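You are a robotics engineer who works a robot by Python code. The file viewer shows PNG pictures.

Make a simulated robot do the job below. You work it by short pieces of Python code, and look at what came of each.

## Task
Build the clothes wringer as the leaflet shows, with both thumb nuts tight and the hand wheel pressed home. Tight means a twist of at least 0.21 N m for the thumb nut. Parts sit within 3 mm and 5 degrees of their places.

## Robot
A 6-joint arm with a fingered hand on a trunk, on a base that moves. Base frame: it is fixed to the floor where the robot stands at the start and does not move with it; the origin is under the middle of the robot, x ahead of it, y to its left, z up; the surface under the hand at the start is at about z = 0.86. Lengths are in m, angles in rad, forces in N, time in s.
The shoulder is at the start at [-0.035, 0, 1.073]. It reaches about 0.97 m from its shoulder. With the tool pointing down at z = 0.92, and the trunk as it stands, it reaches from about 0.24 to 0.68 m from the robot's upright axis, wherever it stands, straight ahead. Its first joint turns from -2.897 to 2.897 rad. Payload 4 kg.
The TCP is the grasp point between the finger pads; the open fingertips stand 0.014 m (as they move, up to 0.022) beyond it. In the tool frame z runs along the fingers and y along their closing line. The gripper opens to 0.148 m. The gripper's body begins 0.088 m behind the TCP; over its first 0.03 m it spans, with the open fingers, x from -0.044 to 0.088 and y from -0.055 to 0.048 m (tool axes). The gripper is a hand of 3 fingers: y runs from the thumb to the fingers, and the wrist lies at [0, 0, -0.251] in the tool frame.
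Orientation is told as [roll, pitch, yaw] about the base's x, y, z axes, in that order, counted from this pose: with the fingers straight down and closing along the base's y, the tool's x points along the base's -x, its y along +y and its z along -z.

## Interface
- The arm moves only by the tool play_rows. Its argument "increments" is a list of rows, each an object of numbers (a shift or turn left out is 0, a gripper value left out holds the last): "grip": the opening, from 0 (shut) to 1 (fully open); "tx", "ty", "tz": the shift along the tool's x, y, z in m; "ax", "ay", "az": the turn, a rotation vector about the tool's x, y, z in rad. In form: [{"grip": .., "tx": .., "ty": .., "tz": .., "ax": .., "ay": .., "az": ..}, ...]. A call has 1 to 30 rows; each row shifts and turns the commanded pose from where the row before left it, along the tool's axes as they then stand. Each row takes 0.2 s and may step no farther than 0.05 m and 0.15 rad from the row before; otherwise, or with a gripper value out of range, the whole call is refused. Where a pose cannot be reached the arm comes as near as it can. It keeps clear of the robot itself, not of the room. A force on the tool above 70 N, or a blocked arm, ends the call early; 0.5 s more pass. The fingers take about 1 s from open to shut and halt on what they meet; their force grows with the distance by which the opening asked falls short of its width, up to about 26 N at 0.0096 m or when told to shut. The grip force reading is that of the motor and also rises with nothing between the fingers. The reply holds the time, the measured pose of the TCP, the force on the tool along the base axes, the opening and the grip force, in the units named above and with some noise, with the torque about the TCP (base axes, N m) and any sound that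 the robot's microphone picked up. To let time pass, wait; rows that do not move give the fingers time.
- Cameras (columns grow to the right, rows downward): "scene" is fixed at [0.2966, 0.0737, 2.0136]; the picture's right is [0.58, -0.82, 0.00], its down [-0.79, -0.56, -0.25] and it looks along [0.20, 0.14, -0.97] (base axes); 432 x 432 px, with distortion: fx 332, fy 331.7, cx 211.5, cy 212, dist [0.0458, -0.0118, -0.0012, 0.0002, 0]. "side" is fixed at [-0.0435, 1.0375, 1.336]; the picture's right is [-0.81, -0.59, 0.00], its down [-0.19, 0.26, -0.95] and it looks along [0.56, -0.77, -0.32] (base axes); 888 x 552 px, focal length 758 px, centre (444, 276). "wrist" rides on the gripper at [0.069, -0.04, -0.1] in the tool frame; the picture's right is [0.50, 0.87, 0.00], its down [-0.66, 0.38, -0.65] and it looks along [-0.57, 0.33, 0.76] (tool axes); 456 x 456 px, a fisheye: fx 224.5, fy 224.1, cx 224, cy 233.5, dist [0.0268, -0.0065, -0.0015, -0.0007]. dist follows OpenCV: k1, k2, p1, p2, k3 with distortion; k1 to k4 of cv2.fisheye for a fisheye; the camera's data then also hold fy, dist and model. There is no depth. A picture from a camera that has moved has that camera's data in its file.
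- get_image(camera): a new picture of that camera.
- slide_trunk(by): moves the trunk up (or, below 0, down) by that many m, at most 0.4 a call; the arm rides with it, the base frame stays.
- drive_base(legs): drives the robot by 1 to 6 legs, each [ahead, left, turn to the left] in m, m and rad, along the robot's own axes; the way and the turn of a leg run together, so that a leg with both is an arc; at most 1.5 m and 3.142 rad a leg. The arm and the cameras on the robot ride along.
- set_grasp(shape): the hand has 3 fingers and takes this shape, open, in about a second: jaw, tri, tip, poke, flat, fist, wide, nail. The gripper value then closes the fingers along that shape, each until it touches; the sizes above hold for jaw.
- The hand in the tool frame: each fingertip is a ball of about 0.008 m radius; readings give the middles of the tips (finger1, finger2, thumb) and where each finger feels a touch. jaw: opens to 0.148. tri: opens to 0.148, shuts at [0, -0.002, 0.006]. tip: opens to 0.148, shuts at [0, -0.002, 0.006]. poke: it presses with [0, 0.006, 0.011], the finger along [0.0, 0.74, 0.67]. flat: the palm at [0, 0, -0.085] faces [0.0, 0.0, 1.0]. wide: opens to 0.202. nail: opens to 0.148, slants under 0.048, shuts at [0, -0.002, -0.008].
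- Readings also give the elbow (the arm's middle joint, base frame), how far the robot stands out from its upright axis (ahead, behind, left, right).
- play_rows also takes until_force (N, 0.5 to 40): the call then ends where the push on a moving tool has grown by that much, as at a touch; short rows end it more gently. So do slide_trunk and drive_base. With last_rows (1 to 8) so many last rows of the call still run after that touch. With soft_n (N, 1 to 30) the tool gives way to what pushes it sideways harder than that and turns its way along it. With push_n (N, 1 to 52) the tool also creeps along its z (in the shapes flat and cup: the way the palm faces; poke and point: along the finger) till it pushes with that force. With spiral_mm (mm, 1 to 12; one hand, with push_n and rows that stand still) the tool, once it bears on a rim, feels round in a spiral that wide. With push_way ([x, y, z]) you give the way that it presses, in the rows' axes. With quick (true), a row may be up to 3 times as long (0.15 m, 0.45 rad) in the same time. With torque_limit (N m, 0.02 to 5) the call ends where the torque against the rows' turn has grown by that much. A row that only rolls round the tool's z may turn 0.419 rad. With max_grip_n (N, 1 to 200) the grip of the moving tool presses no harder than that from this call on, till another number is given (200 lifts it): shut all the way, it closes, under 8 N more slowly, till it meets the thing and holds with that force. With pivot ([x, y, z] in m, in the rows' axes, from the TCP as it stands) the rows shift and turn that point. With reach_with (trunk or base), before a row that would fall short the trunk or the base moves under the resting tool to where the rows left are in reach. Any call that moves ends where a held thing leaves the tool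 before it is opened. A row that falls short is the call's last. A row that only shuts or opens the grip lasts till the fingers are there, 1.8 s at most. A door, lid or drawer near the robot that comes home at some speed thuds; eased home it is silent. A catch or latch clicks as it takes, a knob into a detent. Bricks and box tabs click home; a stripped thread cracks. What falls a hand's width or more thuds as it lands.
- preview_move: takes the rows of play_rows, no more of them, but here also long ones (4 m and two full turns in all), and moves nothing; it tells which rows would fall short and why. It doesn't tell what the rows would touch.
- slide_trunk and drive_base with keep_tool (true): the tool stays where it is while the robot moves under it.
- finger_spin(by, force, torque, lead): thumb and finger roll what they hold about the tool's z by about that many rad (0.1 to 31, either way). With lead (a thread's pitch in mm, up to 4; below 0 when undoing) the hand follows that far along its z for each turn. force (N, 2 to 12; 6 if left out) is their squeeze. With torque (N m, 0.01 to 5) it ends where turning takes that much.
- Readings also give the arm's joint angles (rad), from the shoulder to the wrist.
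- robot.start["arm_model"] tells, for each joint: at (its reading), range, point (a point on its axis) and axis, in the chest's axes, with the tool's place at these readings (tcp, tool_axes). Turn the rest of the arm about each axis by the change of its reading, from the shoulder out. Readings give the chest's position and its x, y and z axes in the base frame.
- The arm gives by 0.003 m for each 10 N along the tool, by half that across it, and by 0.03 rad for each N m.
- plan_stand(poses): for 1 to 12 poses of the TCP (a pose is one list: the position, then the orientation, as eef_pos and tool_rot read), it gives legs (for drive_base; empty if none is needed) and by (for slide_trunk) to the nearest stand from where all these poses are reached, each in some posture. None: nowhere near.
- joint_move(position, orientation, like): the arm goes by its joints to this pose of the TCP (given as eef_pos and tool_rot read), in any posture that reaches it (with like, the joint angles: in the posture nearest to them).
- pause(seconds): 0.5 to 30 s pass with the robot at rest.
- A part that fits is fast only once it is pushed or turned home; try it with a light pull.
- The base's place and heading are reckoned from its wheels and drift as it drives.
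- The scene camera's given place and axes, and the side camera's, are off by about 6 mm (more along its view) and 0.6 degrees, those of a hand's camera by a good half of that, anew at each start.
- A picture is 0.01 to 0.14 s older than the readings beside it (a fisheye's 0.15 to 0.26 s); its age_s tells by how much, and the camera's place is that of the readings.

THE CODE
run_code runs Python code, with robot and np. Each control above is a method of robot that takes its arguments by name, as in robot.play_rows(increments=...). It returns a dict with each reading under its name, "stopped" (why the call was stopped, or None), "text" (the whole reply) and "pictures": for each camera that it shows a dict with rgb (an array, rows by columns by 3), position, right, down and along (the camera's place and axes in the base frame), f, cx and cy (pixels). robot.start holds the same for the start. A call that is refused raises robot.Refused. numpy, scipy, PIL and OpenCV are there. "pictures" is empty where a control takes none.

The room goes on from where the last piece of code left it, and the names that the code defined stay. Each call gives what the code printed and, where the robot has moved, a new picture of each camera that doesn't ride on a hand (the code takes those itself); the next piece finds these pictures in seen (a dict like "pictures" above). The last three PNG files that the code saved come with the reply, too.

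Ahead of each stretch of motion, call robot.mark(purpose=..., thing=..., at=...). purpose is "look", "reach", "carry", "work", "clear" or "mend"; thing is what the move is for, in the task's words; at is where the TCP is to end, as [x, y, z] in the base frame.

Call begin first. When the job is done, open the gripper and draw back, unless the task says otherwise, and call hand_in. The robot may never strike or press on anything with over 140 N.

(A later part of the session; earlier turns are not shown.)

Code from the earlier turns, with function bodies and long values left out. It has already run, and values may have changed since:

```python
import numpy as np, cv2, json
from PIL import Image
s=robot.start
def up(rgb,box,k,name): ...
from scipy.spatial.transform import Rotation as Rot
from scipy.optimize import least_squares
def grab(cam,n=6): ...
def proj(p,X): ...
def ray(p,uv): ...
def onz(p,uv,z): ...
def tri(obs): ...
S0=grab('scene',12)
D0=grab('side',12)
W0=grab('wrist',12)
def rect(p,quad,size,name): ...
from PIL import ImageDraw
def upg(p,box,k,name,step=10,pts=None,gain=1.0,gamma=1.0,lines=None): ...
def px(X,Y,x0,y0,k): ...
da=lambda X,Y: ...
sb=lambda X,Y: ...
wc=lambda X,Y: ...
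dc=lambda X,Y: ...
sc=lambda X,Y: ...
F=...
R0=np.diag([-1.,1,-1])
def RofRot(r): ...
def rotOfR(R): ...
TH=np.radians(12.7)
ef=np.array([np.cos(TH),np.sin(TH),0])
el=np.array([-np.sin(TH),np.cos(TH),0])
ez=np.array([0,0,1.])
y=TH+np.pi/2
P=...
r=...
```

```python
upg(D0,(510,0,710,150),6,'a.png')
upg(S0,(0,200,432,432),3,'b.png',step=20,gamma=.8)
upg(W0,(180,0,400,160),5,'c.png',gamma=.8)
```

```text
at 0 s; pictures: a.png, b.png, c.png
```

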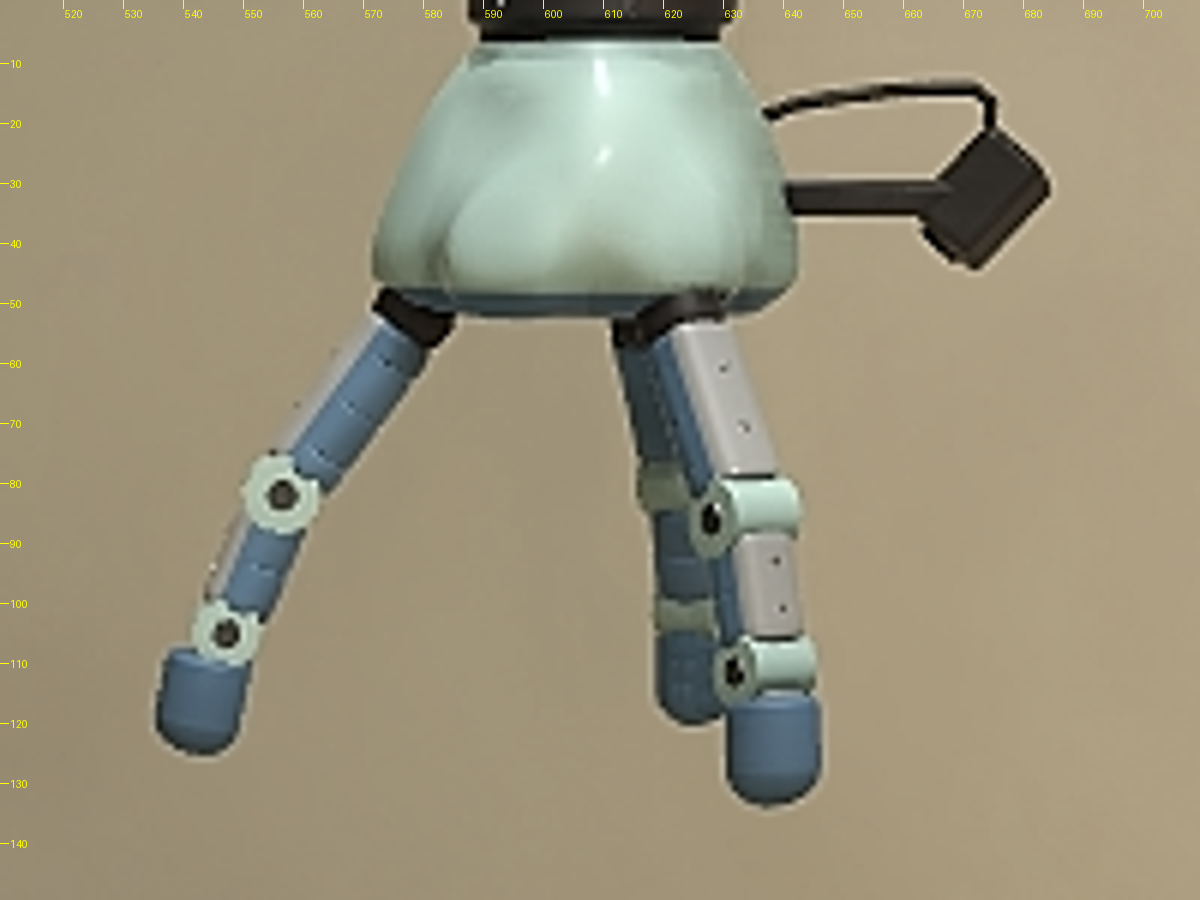

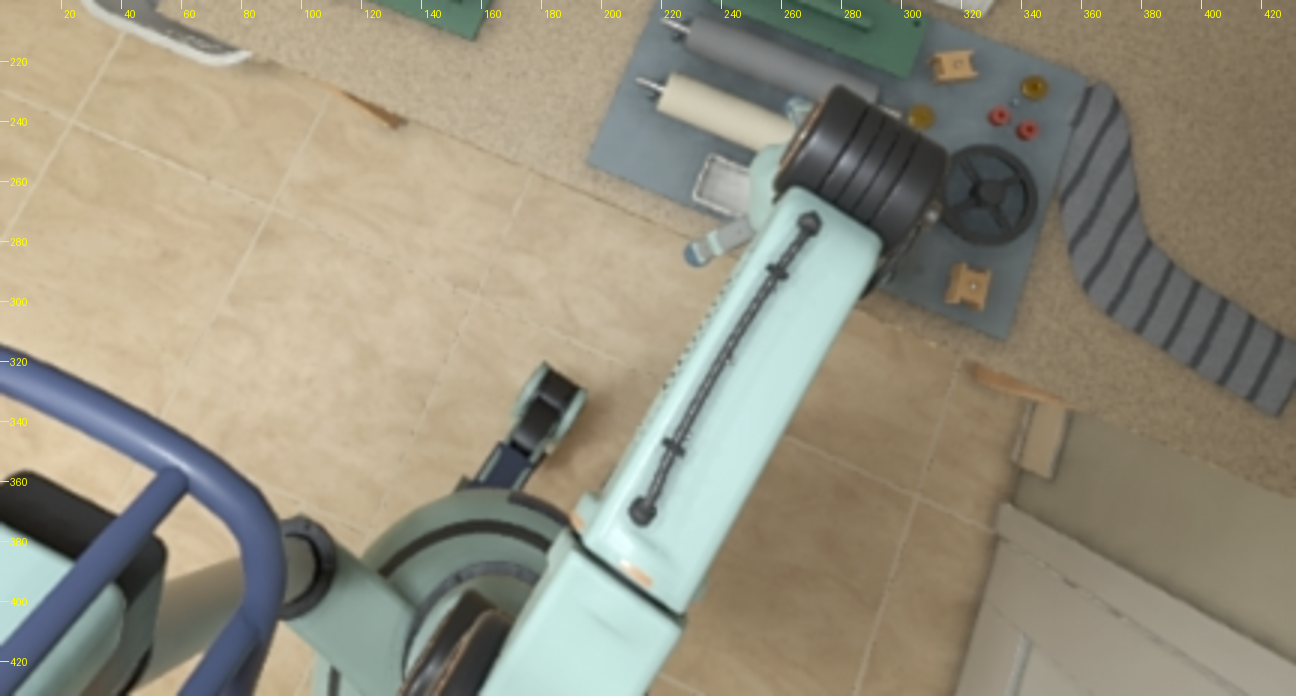

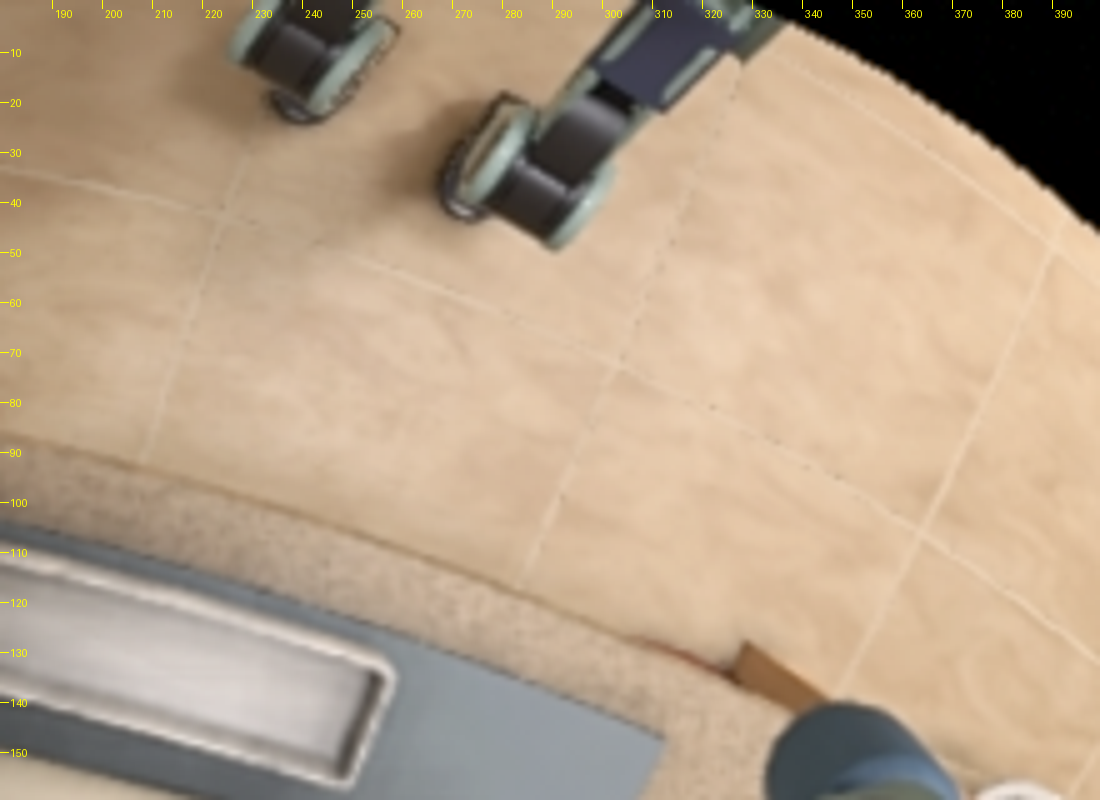

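```python
def T(X): X=np.array(X);return np.stack([X@ef,X@el,X[...,2]],-1)
def B(f,l,z): return f*ef+l*el+z*ez
for z in (1.4,1.5,1.6,1.7):
    print(z,T(onz(S0,(66,8),z)),T(onz(S0,(431,136),z)))
print('wood',T(tri([(D0,(108,16)),(S0,(27,71))])[0]),tri([(D0,(108,16)),(S0,(27,71))])[1])
print('table edge',T(onz(D0,(664,241),.86)),T(onz(D0,(470,550),.86)),T(onz(S0,(125,235),.86)),T(onz(S0,(340,329),.86)))
print('wall',T(onz(D0,(437,215),.86)),T(onz(D0,(0,450),.86)),T(onz(S0,(126,78),.86)))
for z in (0.05,.3): print('foot',onz(S0,(185,322),z))
for z in (.8,.9,1.0): print('chest front',z,onz(S0,(163,362),z),onz(S0,(104,425),z))
d=ray(D0,(834,465));o=D0['position'];print([o+d*t for t in (.9,1.0,1.1,1.2)])
print('bracket',[T(o+ray(D0,(318,85))*t) for t in (1.2,1.3,1.4,1.5,1.6)],[T(o+ray(D0,(368,0))*t) for t in (1.2,1.3,1.4,1.5,1.6)])
print('legs',T(onz(S0,(133,240),0.0)),T(onz(S0,(350,345),0.0)))
upg(W0,(0,0,456,456),2,'c.png',step=20,gamma=.7)
```

```text
1.4 [0.757  0.5435 1.4   ] [ 0.7632 -0.2747  1.4   ]
1.5 [0.6834 0.456  1.5   ] [ 0.6886 -0.2288  1.5   ]
1.6 [0.6098 0.3685 1.6   ] [ 0.614 -0.183  1.6  ]
1.7 [0.5363 0.281  1.7   ] [ 0.5394 -0.1371  1.7   ]
wood [0.6167 0.603  1.3363] [array([5.8, 4.6]), array([-1.1, -2. ])]
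table edge [ 0.3868 -0.7072  0.86  ] [0.4012 0.4617 0.86  ] [0.3857 0.3697 0.86  ] [ 0.3774 -0.4167  0.86  ]
wall [ 0.9616 -0.7251  0.86  ] [0.9712 0.5155 0.86  ] [0.9553 0.6448 0.86  ]
foot [0.1036 0.1189 0.05  ]
foot [0.1282 0.1132 0.3   ]
chest front 0.8 [0.0331 0.0863 0.8   ] [-0.2196  0.1278  0.8   ]
chest front 0.9 [0.0548 0.0853 0.9   ] [-0.1771  0.1233  0.9   ]
chest front 1.0 [0.0765 0.0842 1.    ] [-0.1346  0.1189  1.    ]
[array([0.0317, 0.2524, 0.9024]), array([0.0401, 0.1652, 0.8542]), array([0.0485, 0.078 , 0.806 ]), array([ 0.0568, -0.0092,  0.7578])]
bracket [array([0.8301, 0.0135, 1.2442]), array([ 0.8838, -0.0705,  1.2365]), array([ 0.9375, -0.1545,  1.2289]), array([ 0.9912, -0.2385,  1.2212]), array([ 1.0449, -0.3225,  1.2135])] [array([ 0.7634, -0.0297,  1.3655]), array([ 0.8116, -0.1173,  1.368 ]), array([ 0.8597, -0.2049,  1.3705]), array([ 0.9078, -0.2926,  1.3729]), array([ 0.956 , -0.3802,  1.3754])]
legs [0.4362 0.5815 0.    ] [ 0.3715 -0.8076  0.    ]
at 0 s; pictures: c.png
```

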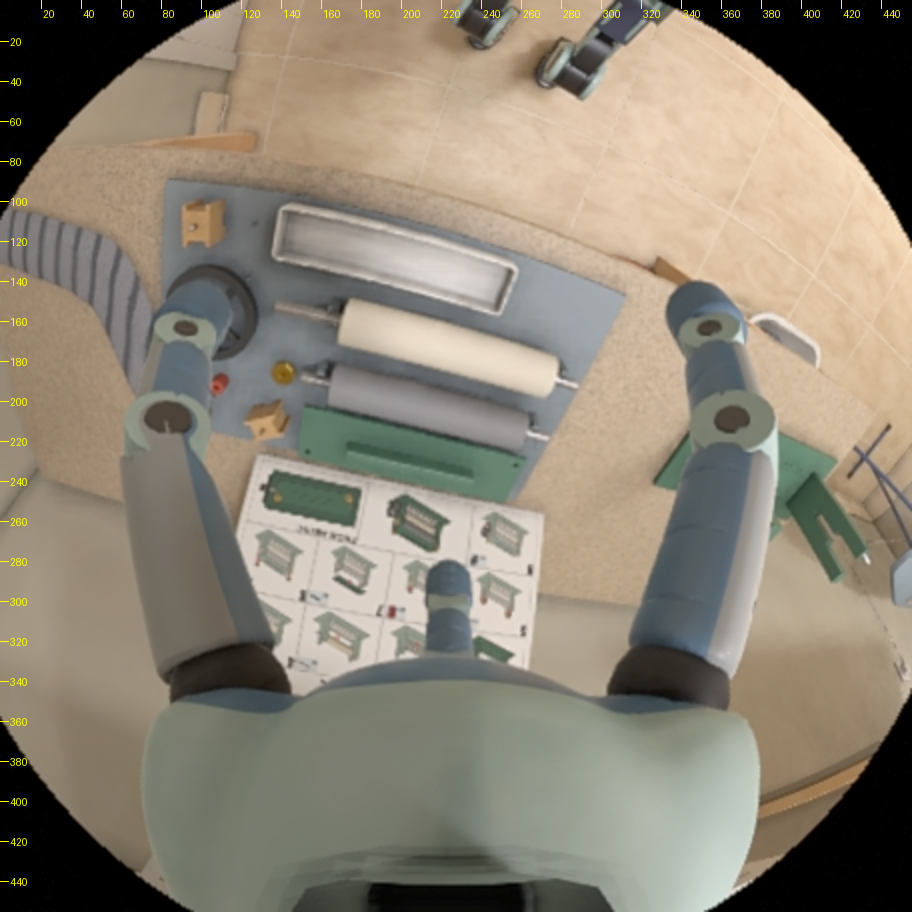

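```python
upg(S0,(0,0,130,130),8,'a.png')
upg(D0,(0,0,160,160),6,'b.png')
wr=np.array([0.4222,0.0176,1.2053+.251])
upg(S0,(220,200,340,320),9,'c.png',gamma=.7,pts=proj(S0,[wr,wr+[0,.05,0],wr+[0,-.05,0],wr+[.05,0,0],wr+[-.05,0,0]]))
```

```text
at 0 s; pictures: a.png, b.png, c.png
```

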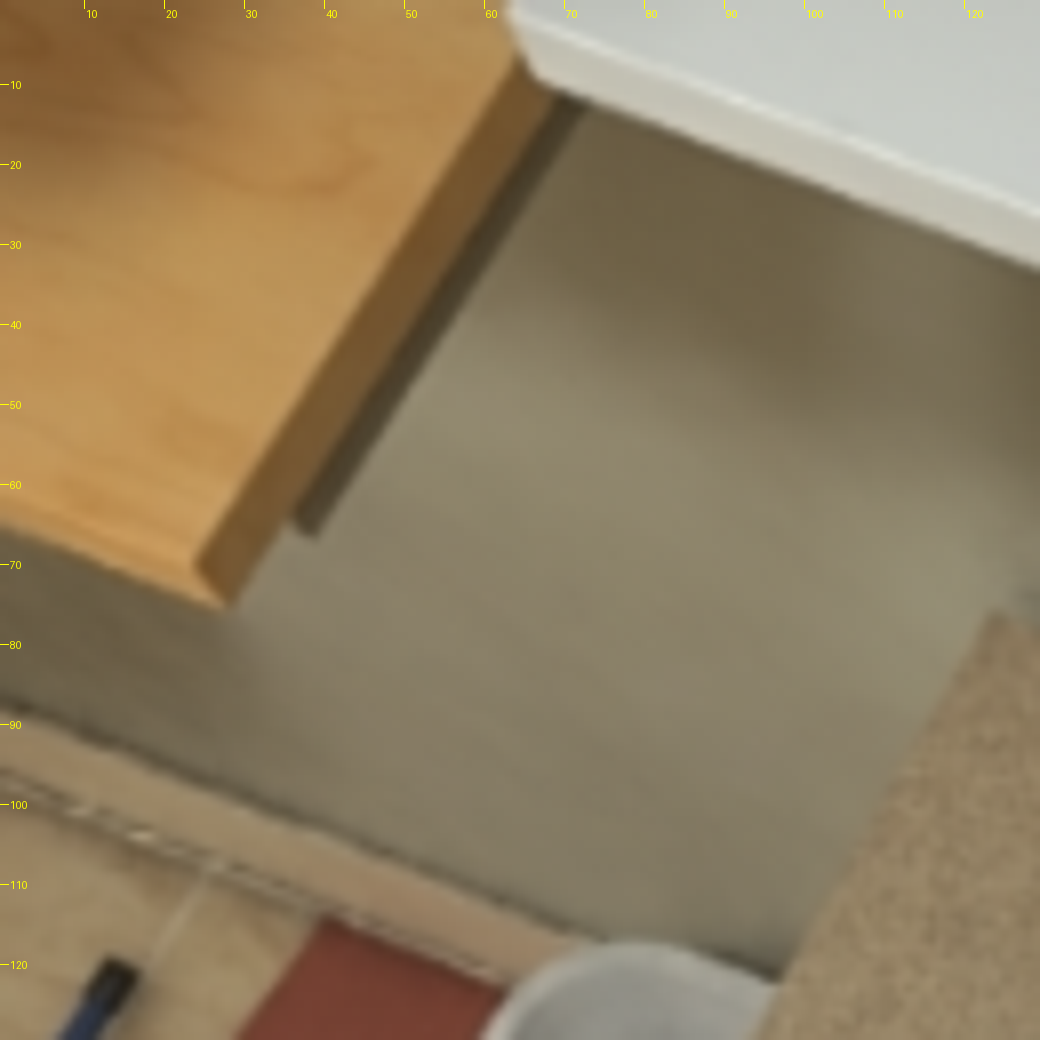

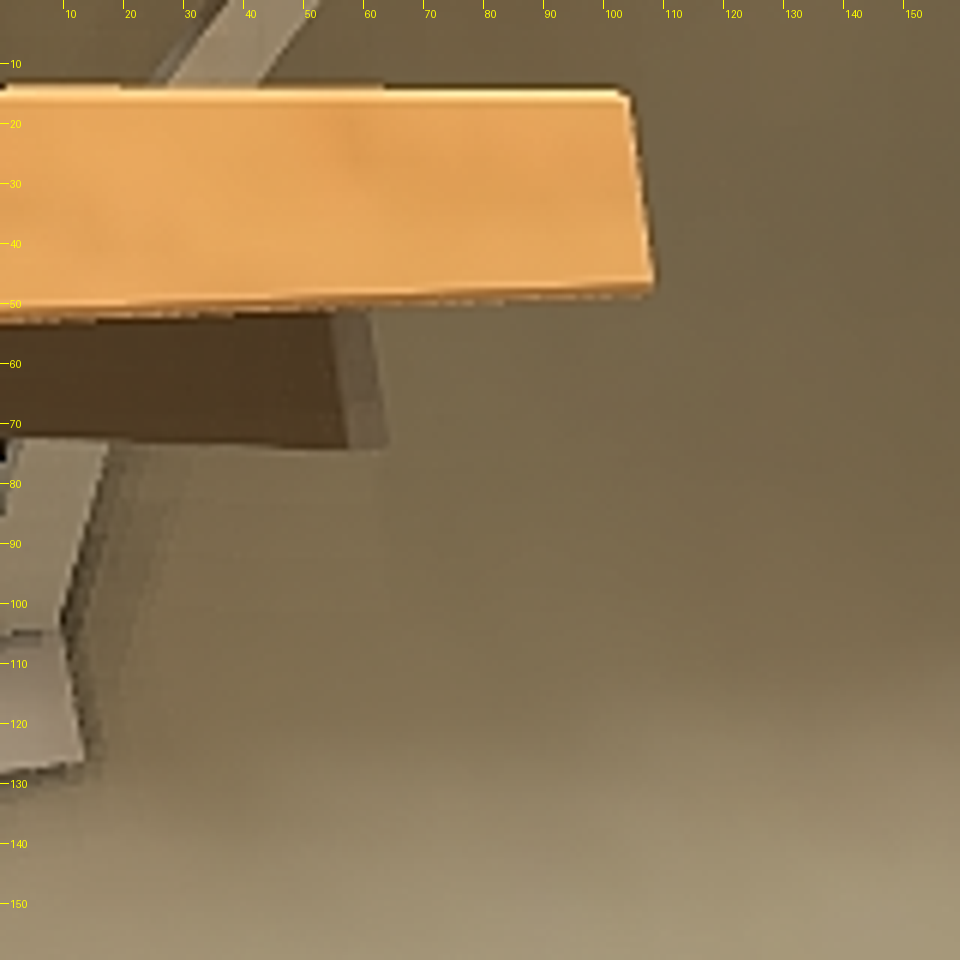

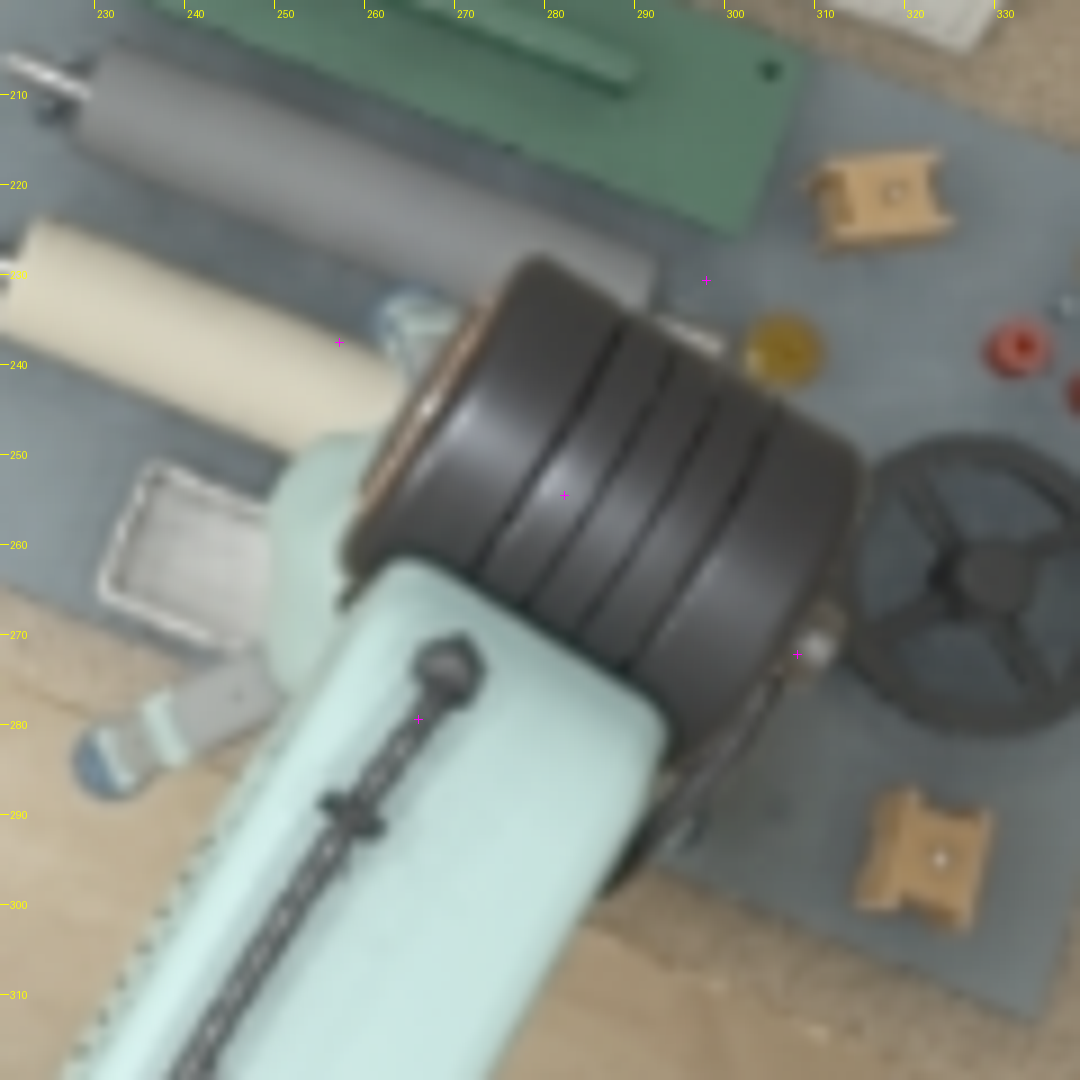

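```python
print(T(tri([(D0,(104,15)),(S0,(23.5,70))])[0]),T(tri([(D0,(108.5,47.5)),(S0,(28,75.5))])[0]))
AM=s['arm_model'];JI=[0,1,3,4,5,6]
def fk(q,cp,cR,allp=False):
    R=np.eye(3);t=np.zeros(3);pts=[]
    for i in JI:
        a=np.array(AM['axis'][i]);a/=np.linalg.norm(a);p=np.array(AM['point'][i])
        pts.append(cp+cR@(R@p+t))
        Ri=Rot.from_rotvec(a*(q[i]-AM['at'][i])).as_matrix()
        t=t+R@(p-Ri@p);R=R@Ri
    P=cp+cR@(R@np.array(AM['tcp'])+t);Rt=cR@R@np.array(AM['tool_axes']).T
    return (P,Rt,pts) if allp else (P,Rt)
def ik(P,R,cp,cR,q0):
    lo=np.array([AM['range'][i][0] for i in JI]);hi=np.array([AM['range'][i][1] for i in JI])
    def mk(x):
        q=np.zeros(7);q[JI]=x;return q
    def res(x):
        p,r=fk(mk(x),cp,cR);return np.r_[p-P,0.3*Rot.from_matrix(r@R.T).as_rotvec()]
    o=least_squares(res,np.clip(np.array(q0)[JI],lo+1e-4,hi-1e-4),bounds=(lo,hi));return mk(o.x),np.linalg.norm(o.fun)
cp0=np.array(s['chest position']);cR0=np.array(s['chest axes']).T
print(fk(s['joint angles'],cp0,cR0))
def Rz(a): return Rot.from_rotvec([0,0,a]).as_matrix()
def Rdown(psi): return Rz(TH+psi)@R0
for (fs,ls) in [(0.225,0.12),(0.245,0.13)]:
    cp=B(fs,ls,0)+Rz(TH)@(cp0-[-0.0015,0.0015,0]);cR=Rz(TH)@cR0
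    print(fs,ls)
    for nm,P,R in [('nut2',B(.6975,-.3256,.885),Rdown(-np.pi/2)),('nut2up',B(.6975,-.3256,.96),Rdown(-np.pi/2)),('tray',B(.453,-.118,.885),Rdown(-np.pi/2)),('mid',B(.55,.12,1.1),Rdown(-np.pi/2)),('Lblk',B(.576,.598,1.11),Rdown(-np.pi/2)),('bar',B(.576,.47,1.13),Rdown(-np.pi/2)),
        ('wheel',B(.576,.26,.94),np.stack([ez,np.cross(el,ez),el],1))]:
        q,e=ik(P,R,cp,cR,[0,.5,0,1.2,0 if nm!='wheel' else -1.5,1.3,0]);print(nm,q.round(2),round(e,4),T(fk(q,cp,cR,True)[2][2]))
```

```text
[0.6145 0.6094 1.3375] [0.6145 0.6099 1.3167]
(array([0.4227, 0.0179, 1.2052]), array([[-1.    ,  0.0001,  0.0022],
       [ 0.0001,  1.    , -0.0009],
       [-0.0022, -0.0009, -1.    ]]))
0.225 0.12
nut2 [ 0.74  0.9   0.    0.95  0.12  1.18 -0.78] 0.0 [ 0.4569 -0.0944  1.2335]
nut2up [ 0.75  0.83  0.    0.85  0.12  1.33 -0.77] 0.0 [ 0.4476 -0.088   1.2553]
tray [ 0.77  0.18  0.    2.32  0.23  0.53 -0.96] 0.0 [0.3274 0.0463 1.4153]
mid [-0.01 -0.21  0.    2.   -0.    1.18  0.01] 0.0 [0.2159 0.1183 1.4472]
Lblk [-0.97  0.59  0.    0.92 -0.14  1.54  0.97] 0.0 [0.3747 0.3157 1.335 ]
bar [-0.82  0.26  0.    1.37 -0.13  1.4   0.84] 0.0 [0.3402 0.2155 1.4037]
wheel [ 0.27  0.73  0.    2.12  1.32  1.65 -1.45] 0.0 [0.4988 0.0456 1.2771]
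0.245 0.13
nut2 [ 0.77  0.87  0.    1.01  0.13  1.15 -0.82] 0.0 [ 0.4677 -0.0879  1.2434]
nut2up [ 0.78  0.8   0.    0.92  0.12  1.3  -0.81] 0.0 [ 0.4576 -0.0801  1.2662]
tray [ 0.83  0.17  0.    2.34  0.25  0.52 -1.04] 0.0 [0.3414 0.0534 1.417 ]
mid [ 0.03 -0.26  0.    2.05  0.01  1.18 -0.03] 0.0 [0.2163 0.1303 1.4479]
Lblk [-0.99  0.51  0.    1.05 -0.14  1.48  0.99] 0.0 [0.3818 0.3097 1.3544]
bar [-0.84  0.2   0.    1.46 -0.13  1.37  0.86] 0.0 [0.346  0.2113 1.4134]
wheel [ 0.3   0.72  0.    2.17  1.28  1.65 -1.5 ] 0.0 [0.5144 0.0464 1.2802]
at 0 s; pictures: none, as the robot has not moved
```

```python
robot.mark(purpose='reach',thing='drip tray',at=[0.422,0.018,1.205])
r=robot.drive_base(legs=[[0.222,0.156,float(TH)]],keep_tool=True)
print(r['text'])
W1=grab('wrist',8);S1=grab('scene',8);D1=grab('side',8)
print({k:v for k,v in W1.items() if 'rgb' not in k})
upg(W1,(0,0,456,456),2,'c.png',step=20)
print(T(r['eef_pos']),T(np.r_[r['robot x, y, heading'][:2],0]))
```

```text
time: 5.0
eef_pos: [0.4234, 0.0159, 1.2053]
tool_rot: [-0.002, 0.0, 0.011]
contact_force: [0.1, -0.2, -0.2]
moment: [0.0, 0.01, 0.01]
opening: 0.1479
grasp_force: 0.0
shape: jaw
fingertips: [[0.0704, 0.0413, 0.0058], [-0.0708, 0.0407, 0.0058], [0.0002, -0.0819, 0.0053]]
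joint angles: [0.712, -0.335, 0.0, 1.854, 0.11, 1.494, -2.105]
elbow: [0.1207, 0.1858, 1.4433]
trunk travel left (down, up): [-0.225, 0.092]
robot x, y, heading: [0.1681, 0.1377, 0.194]
stands out: [0.316, 0.302, 0.339, 0.26]
chest position: [0.1052, 0.1283, 1.0769]
chest axes: [[0.9679, 0.1863, -0.1689], [-0.189, 0.982, 0.0], [0.1658, 0.0319, 0.9856]]
cut short: leg 1
{'position': array([ 0.3543, -0.0237,  1.306 ]), 'right': array([-0.5095,  0.8605,  0.0002]), 'down': array([0.6519, 0.3858, 0.6528]), 'along': array([ 0.5617,  0.3328, -0.7575]), 'f': 224.5, 'cx': 224.0, 'cy': 233.5, 'fy': 224.1, 'dist': array([ 0.0268, -0.0065, -0.0015, -0.0007]), 'model': 'fisheye', 'age_s': 0.251}
[ 0.4165 -0.0776  1.2053] [0.1943 0.0974 0.    ]
at 5 s; pictures: scene, side, c.png
```

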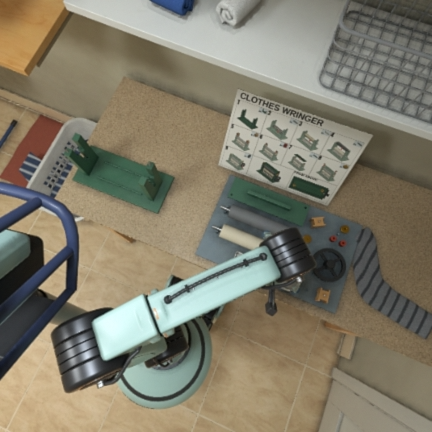

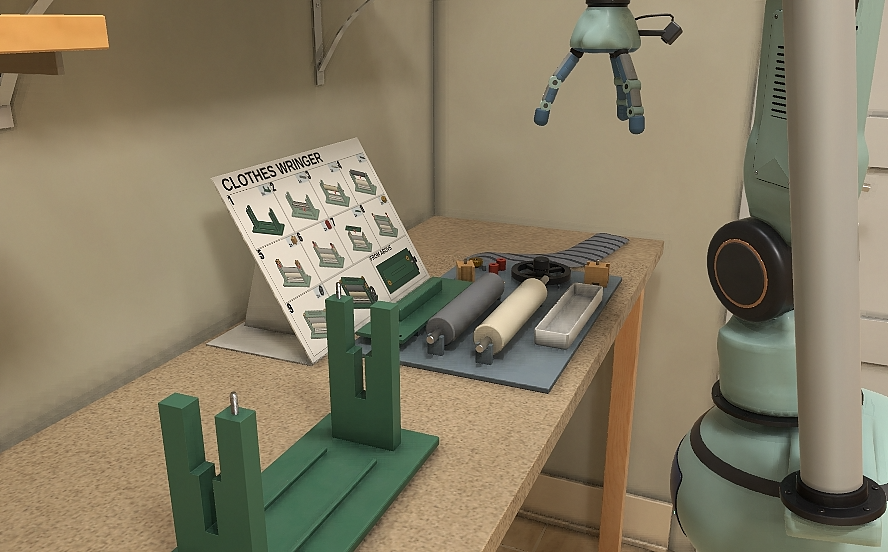

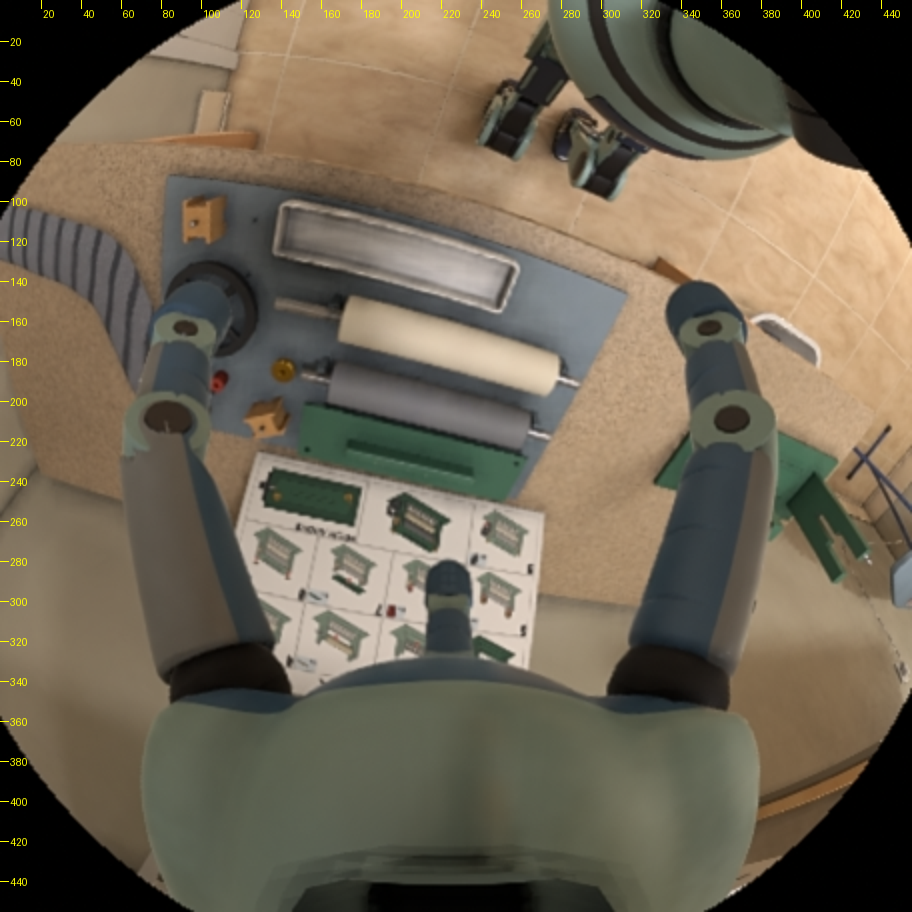

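```python
from scipy.spatial.transform import Slerp
from scipy.interpolate import PchipInterpolator
ST={'r':r}
def cur():
    r=ST['r'];return np.array(r['eef_pos']),RofRot(r['tool_rot'])
def rows_from(P0,R0_,poses):
    rows=[];P,R=P0,R0_
    for Pn,Rn,g in poses:
        t=R.T@(Pn-P);a=Rot.from_matrix(R.T@Rn).as_rotvec()
        row=dict(tx=float(t[0]),ty=float(t[1]),tz=float(t[2]),ax=float(a[0]),ay=float(a[1]),az=float(a[2]))
        if g is not None: row['grip']=float(np.clip(g,0,1))
        rows.append(row);P,R=Pn,Rn
    return rows
def prev(poses):
    P,R=cur();return robot.preview_move(increments=rows_from(P,R,[(p,r_,None) for p,r_ in poses]))['text']
Rd=Rdown(-np.pi/2)
print(prev([(B(.5,-.1,1.1),Rd),(B(.6975,-.3256,.96),Rd),(B(.6975,-.3256,.88),Rd)]))
print(prev([(B(.453,-.118,1.0),Rd),(B(.453,-.118,.885),Rd),(B(.453,-.118,1.1),Rd),(B(.53,.12,1.1),Rd),(B(.576,.47,1.13),Rd),(B(.576,.598,1.12),Rd),(B(.576,.598,1.03),Rd)]))
```

```text
every row is in reach
fingertips at the last pose, as now bent (base frame): [[0.776, -0.085, 0.874], [0.807, -0.223, 0.874], [0.671, -0.181, 0.874]]
every row is in reach
fingertips at the last pose, as now bent (base frame): [[0.454, 0.789, 1.024], [0.486, 0.651, 1.024], [0.35, 0.693, 1.024]]
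at 5 s; pictures: scene, side
```

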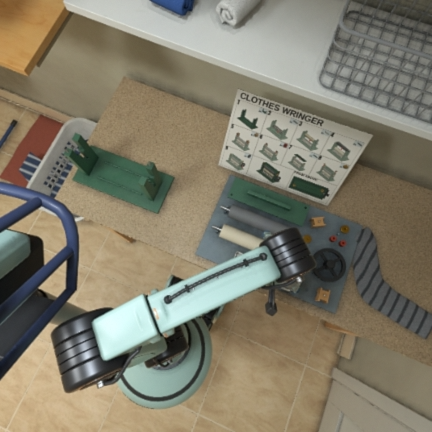

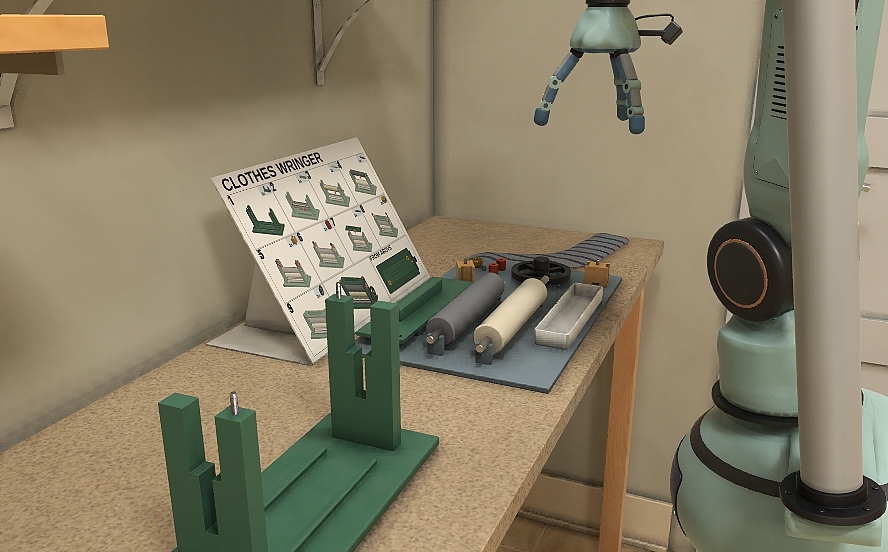

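```python
CMD={'P':None,'R':None,'g':1.0}
def start_pose():
    if CMD['P'] is None: return cur()
    return CMD['P'].copy(),CMD['R'].copy()
def plan(wps,v=0.04,w=0.13,rad=0.05,acc=0.015,P0=None,R0_=None):
    """wps: list of (P,R,grip). Rounded corners, eased ends."""
    if P0 is None: P0,R0_=start_pose()
    Ps=[P0]+[np.array(x[0],float) for x in wps];Rs=[R0_]+[x[1] for x in wps]
    gs=[CMD['g']]
    for x in wps: gs.append(gs[-1] if x[2] is None else x[2])
    L=[max(np.linalg.norm(Ps[i+1]-Ps[i]),Rot.from_matrix(Rs[i].T@Rs[i+1]).magnitude()*v/w,1e-4) for i in range(len(wps))]
    S=np.r_[0,np.cumsum(L)];sl=Slerp(S,Rot.from_matrix(Rs))
    lin=lambda u:np.array([np.interp(u,S,[p[k] for p in Ps]) for k in range(3)])
    def pos(u):
        for i in range(1,len(Ps)-1):
            d=min(rad,L[i-1]/2,L[i]/2)
            if abs(u-S[i])<d:
                t=(u-S[i]+d)/(2*d);return (1-t)**2*lin(S[i]-d)+2*t*(1-t)*Ps[i]+t*t*lin(S[i]+d)
        return lin(u)
    n=1
    while True:
        st=np.array([min(v,acc*(i+.6),acc*(n-i-.4)) for i in range(n)])
        if st.sum()>=S[-1]: break
        n+=1
    us=np.minimum(np.cumsum(st)*S[-1]/st.sum(),S[-1])
    return [(pos(u),sl(u).as_matrix(),float(np.interp(u,S,gs))) for u in us]
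def show(r):
    P=np.array(r['eef_pos']);R=RofRot(r['tool_rot'])
    print('t',r['time'],'stopped',r['stopped'],'TCP(flz)',T(P),'rot',np.round(np.degrees(rotOfR(Rz(-TH)@R)),2),'F(flz)',T(np.array(r['contact_force'])).round(1),'M',T(np.array(r['moment'])).round(3))
    skip=('time','eef_pos','tool_rot','contact_force','moment','elbow','trunk','robot x','stands','chest','shape')
    print('   '+' | '.join(l for l in r['text'].split('\n') if not l.startswith(skip)),'| trunk',r.get('trunk travel left (down, up)'))
def play(poses,sendgrip=True,**kw):
    P0,R0_=start_pose()
    if not sendgrip: poses=[(a,b,None) for a,b,c in poses]
    rows=rows_from(P0,R0_,poses)
    for i in range(0,len(rows),30):
        r=robot.play_rows(increments=rows[i:i+30],**kw);ST['r']=r
        if r['stopped']: break
    g=[p[2] for p in poses if p[2] is not None]
    if r['stopped'] or any(k in kw for k in ('push_n','soft_n','pivot')): CMD['P']=None
    else: CMD['P'],CMD['R']=poses[-1][0].copy(),poses[-1][1].copy()
    if g: CMD['g']=g[-1]
    show(r);return r
def go(wps,v=0.04,w=0.13,rad=0.05,acc=0.015,**kw):
    sg=any(x[2] is not None for x in wps)
    return play(plan(wps,v,w,rad,acc),sendgrip=sg,**kw)
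PICS={}
def snap(name,n=8,cams=('wrist','side','scene')):
    for c in cams:
        p=grab(c,n);p['tcp']=np.array(ST['r']['eef_pos']);p['R']=RofRot(ST['r']['tool_rot']);p['tips']=np.array(ST['r']['fingertips']);PICS[name,c]=p
    return PICS[name,cams[0]]
for nm,(a,b,c),rr in (('s0',(W0,D0,S0),s),('s1',(W1,D1,S1),r)):
    for cam,p in zip(('wrist','side','scene'),(a,b,c)):
        p['tcp']=np.array(rr['eef_pos']);p['R']=RofRot(rr['tool_rot']);p['tips']=np.array(rr['fingertips']);PICS[nm,cam]=p
robot.mark(purpose='reach',thing='drip tray',at=list(B(.453,-.125,.885)))
r=go([(B(.453,-.122,.99),Rd,0.7)])
p=snap('t1')
upg(p,(0,0,456,456),3,'c.png',step=20)
```

```text
t 8.1 stopped None TCP(flz) [ 0.4521 -0.1201  0.9907] rot [ -0.06   0.11 -90.22] F(flz) [-0.2 -0.5  0.1] M [ 0.007  0.029 -0.02 ]
   opening: 0.1018 | grasp_force: 0.0 | fingertips: [[0.0505, 0.0302, 0.0051], [-0.0508, 0.0296, 0.0061], [0.0005, -0.059, 0.0059]] | joint angles: [0.667, -0.019, 0.0, 2.173, 0.14, 0.86, -0.78] | joints allow a turn about the tool's z of: [3.665, -2.094] | trunk [-0.225, 0.092]
at 8 s; pictures: scene, side, c.png
```

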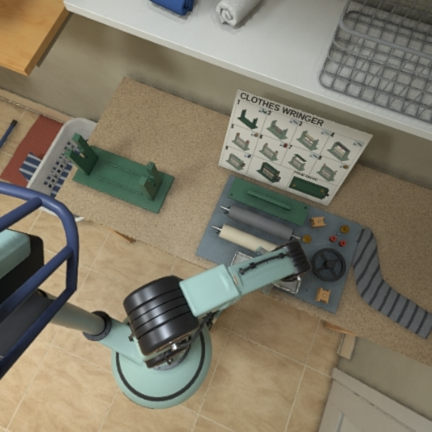

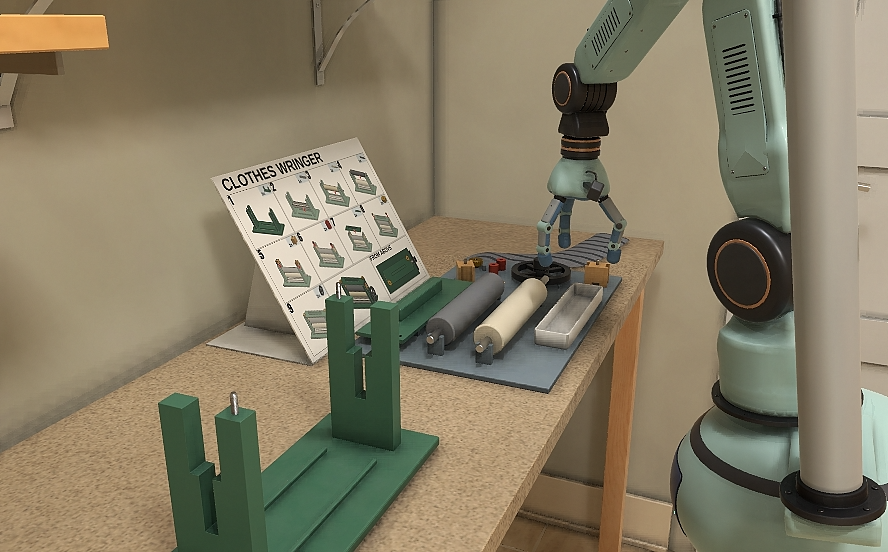

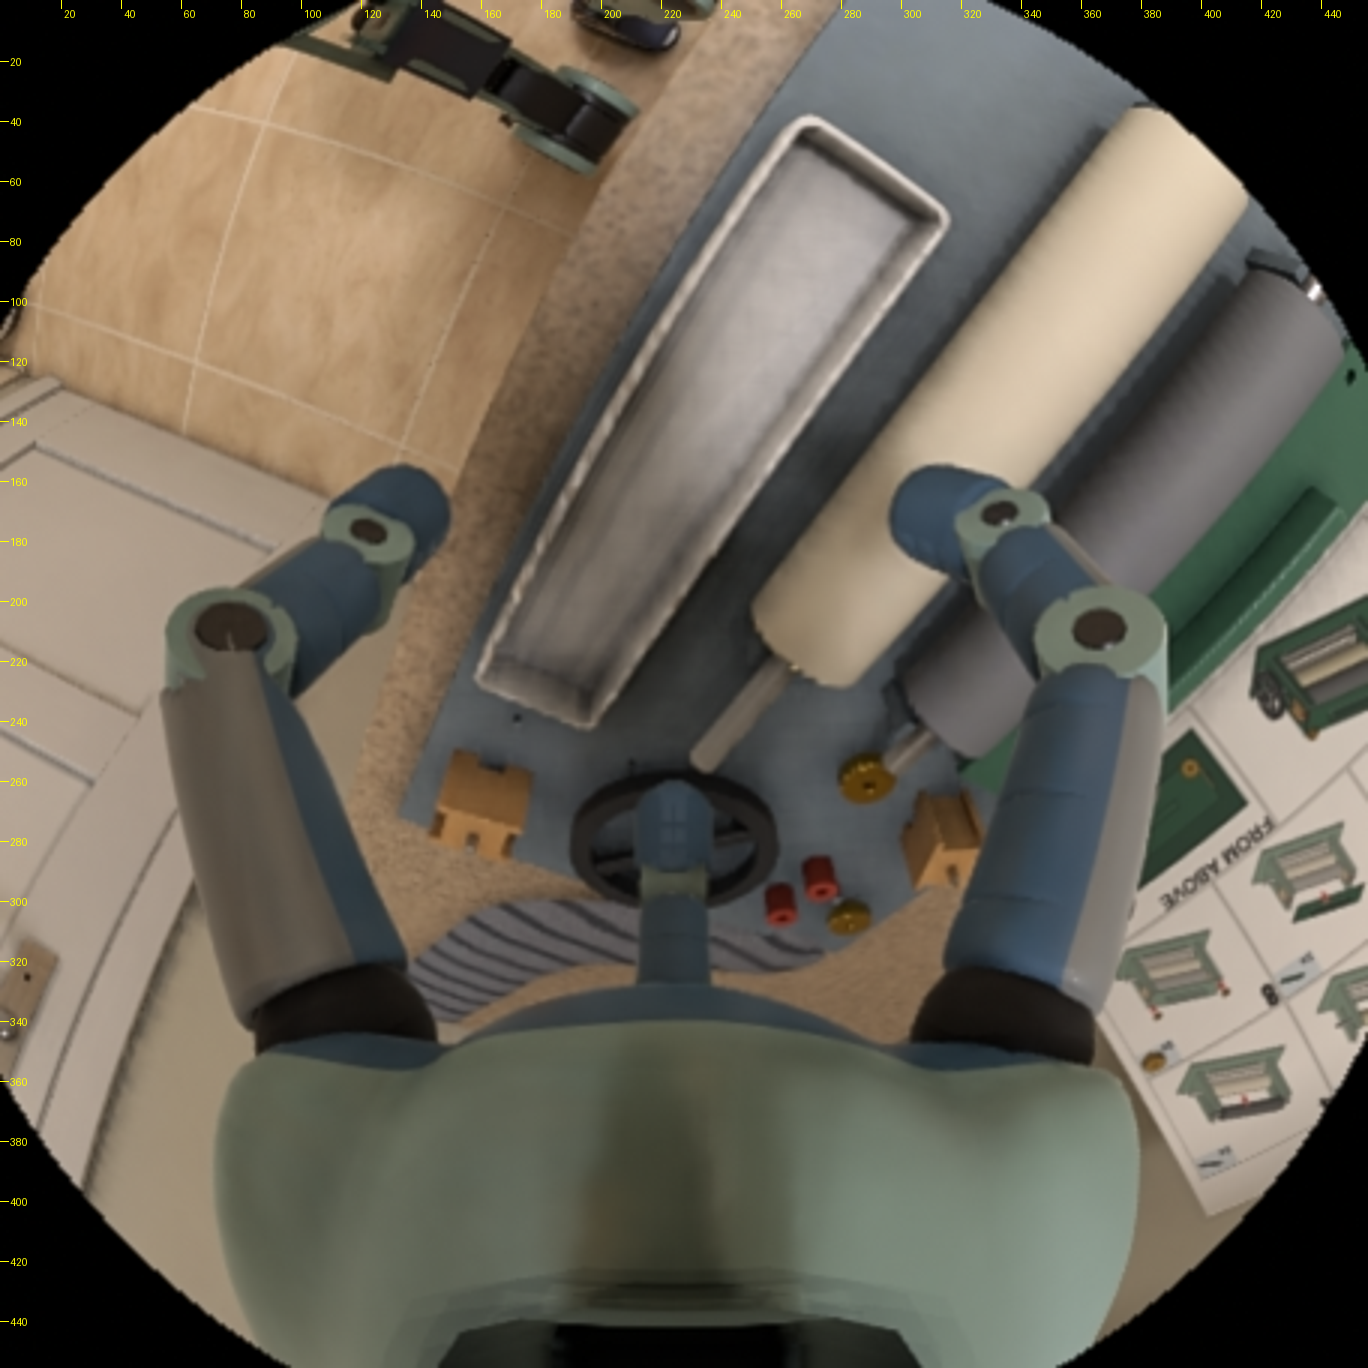

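```python
upg(PICS['t1','wrist'],(125,205,340,325),7,'a.png',gamma=.7)
upg(PICS['s1','wrist'],(70,80,330,270),6,'b.png',gamma=.8)
upg(PICS['t1','side'],(410,160,640,400),6,'c.png',gamma=.8)
```

```text
at 8 s; pictures: a.png, b.png, c.png
```

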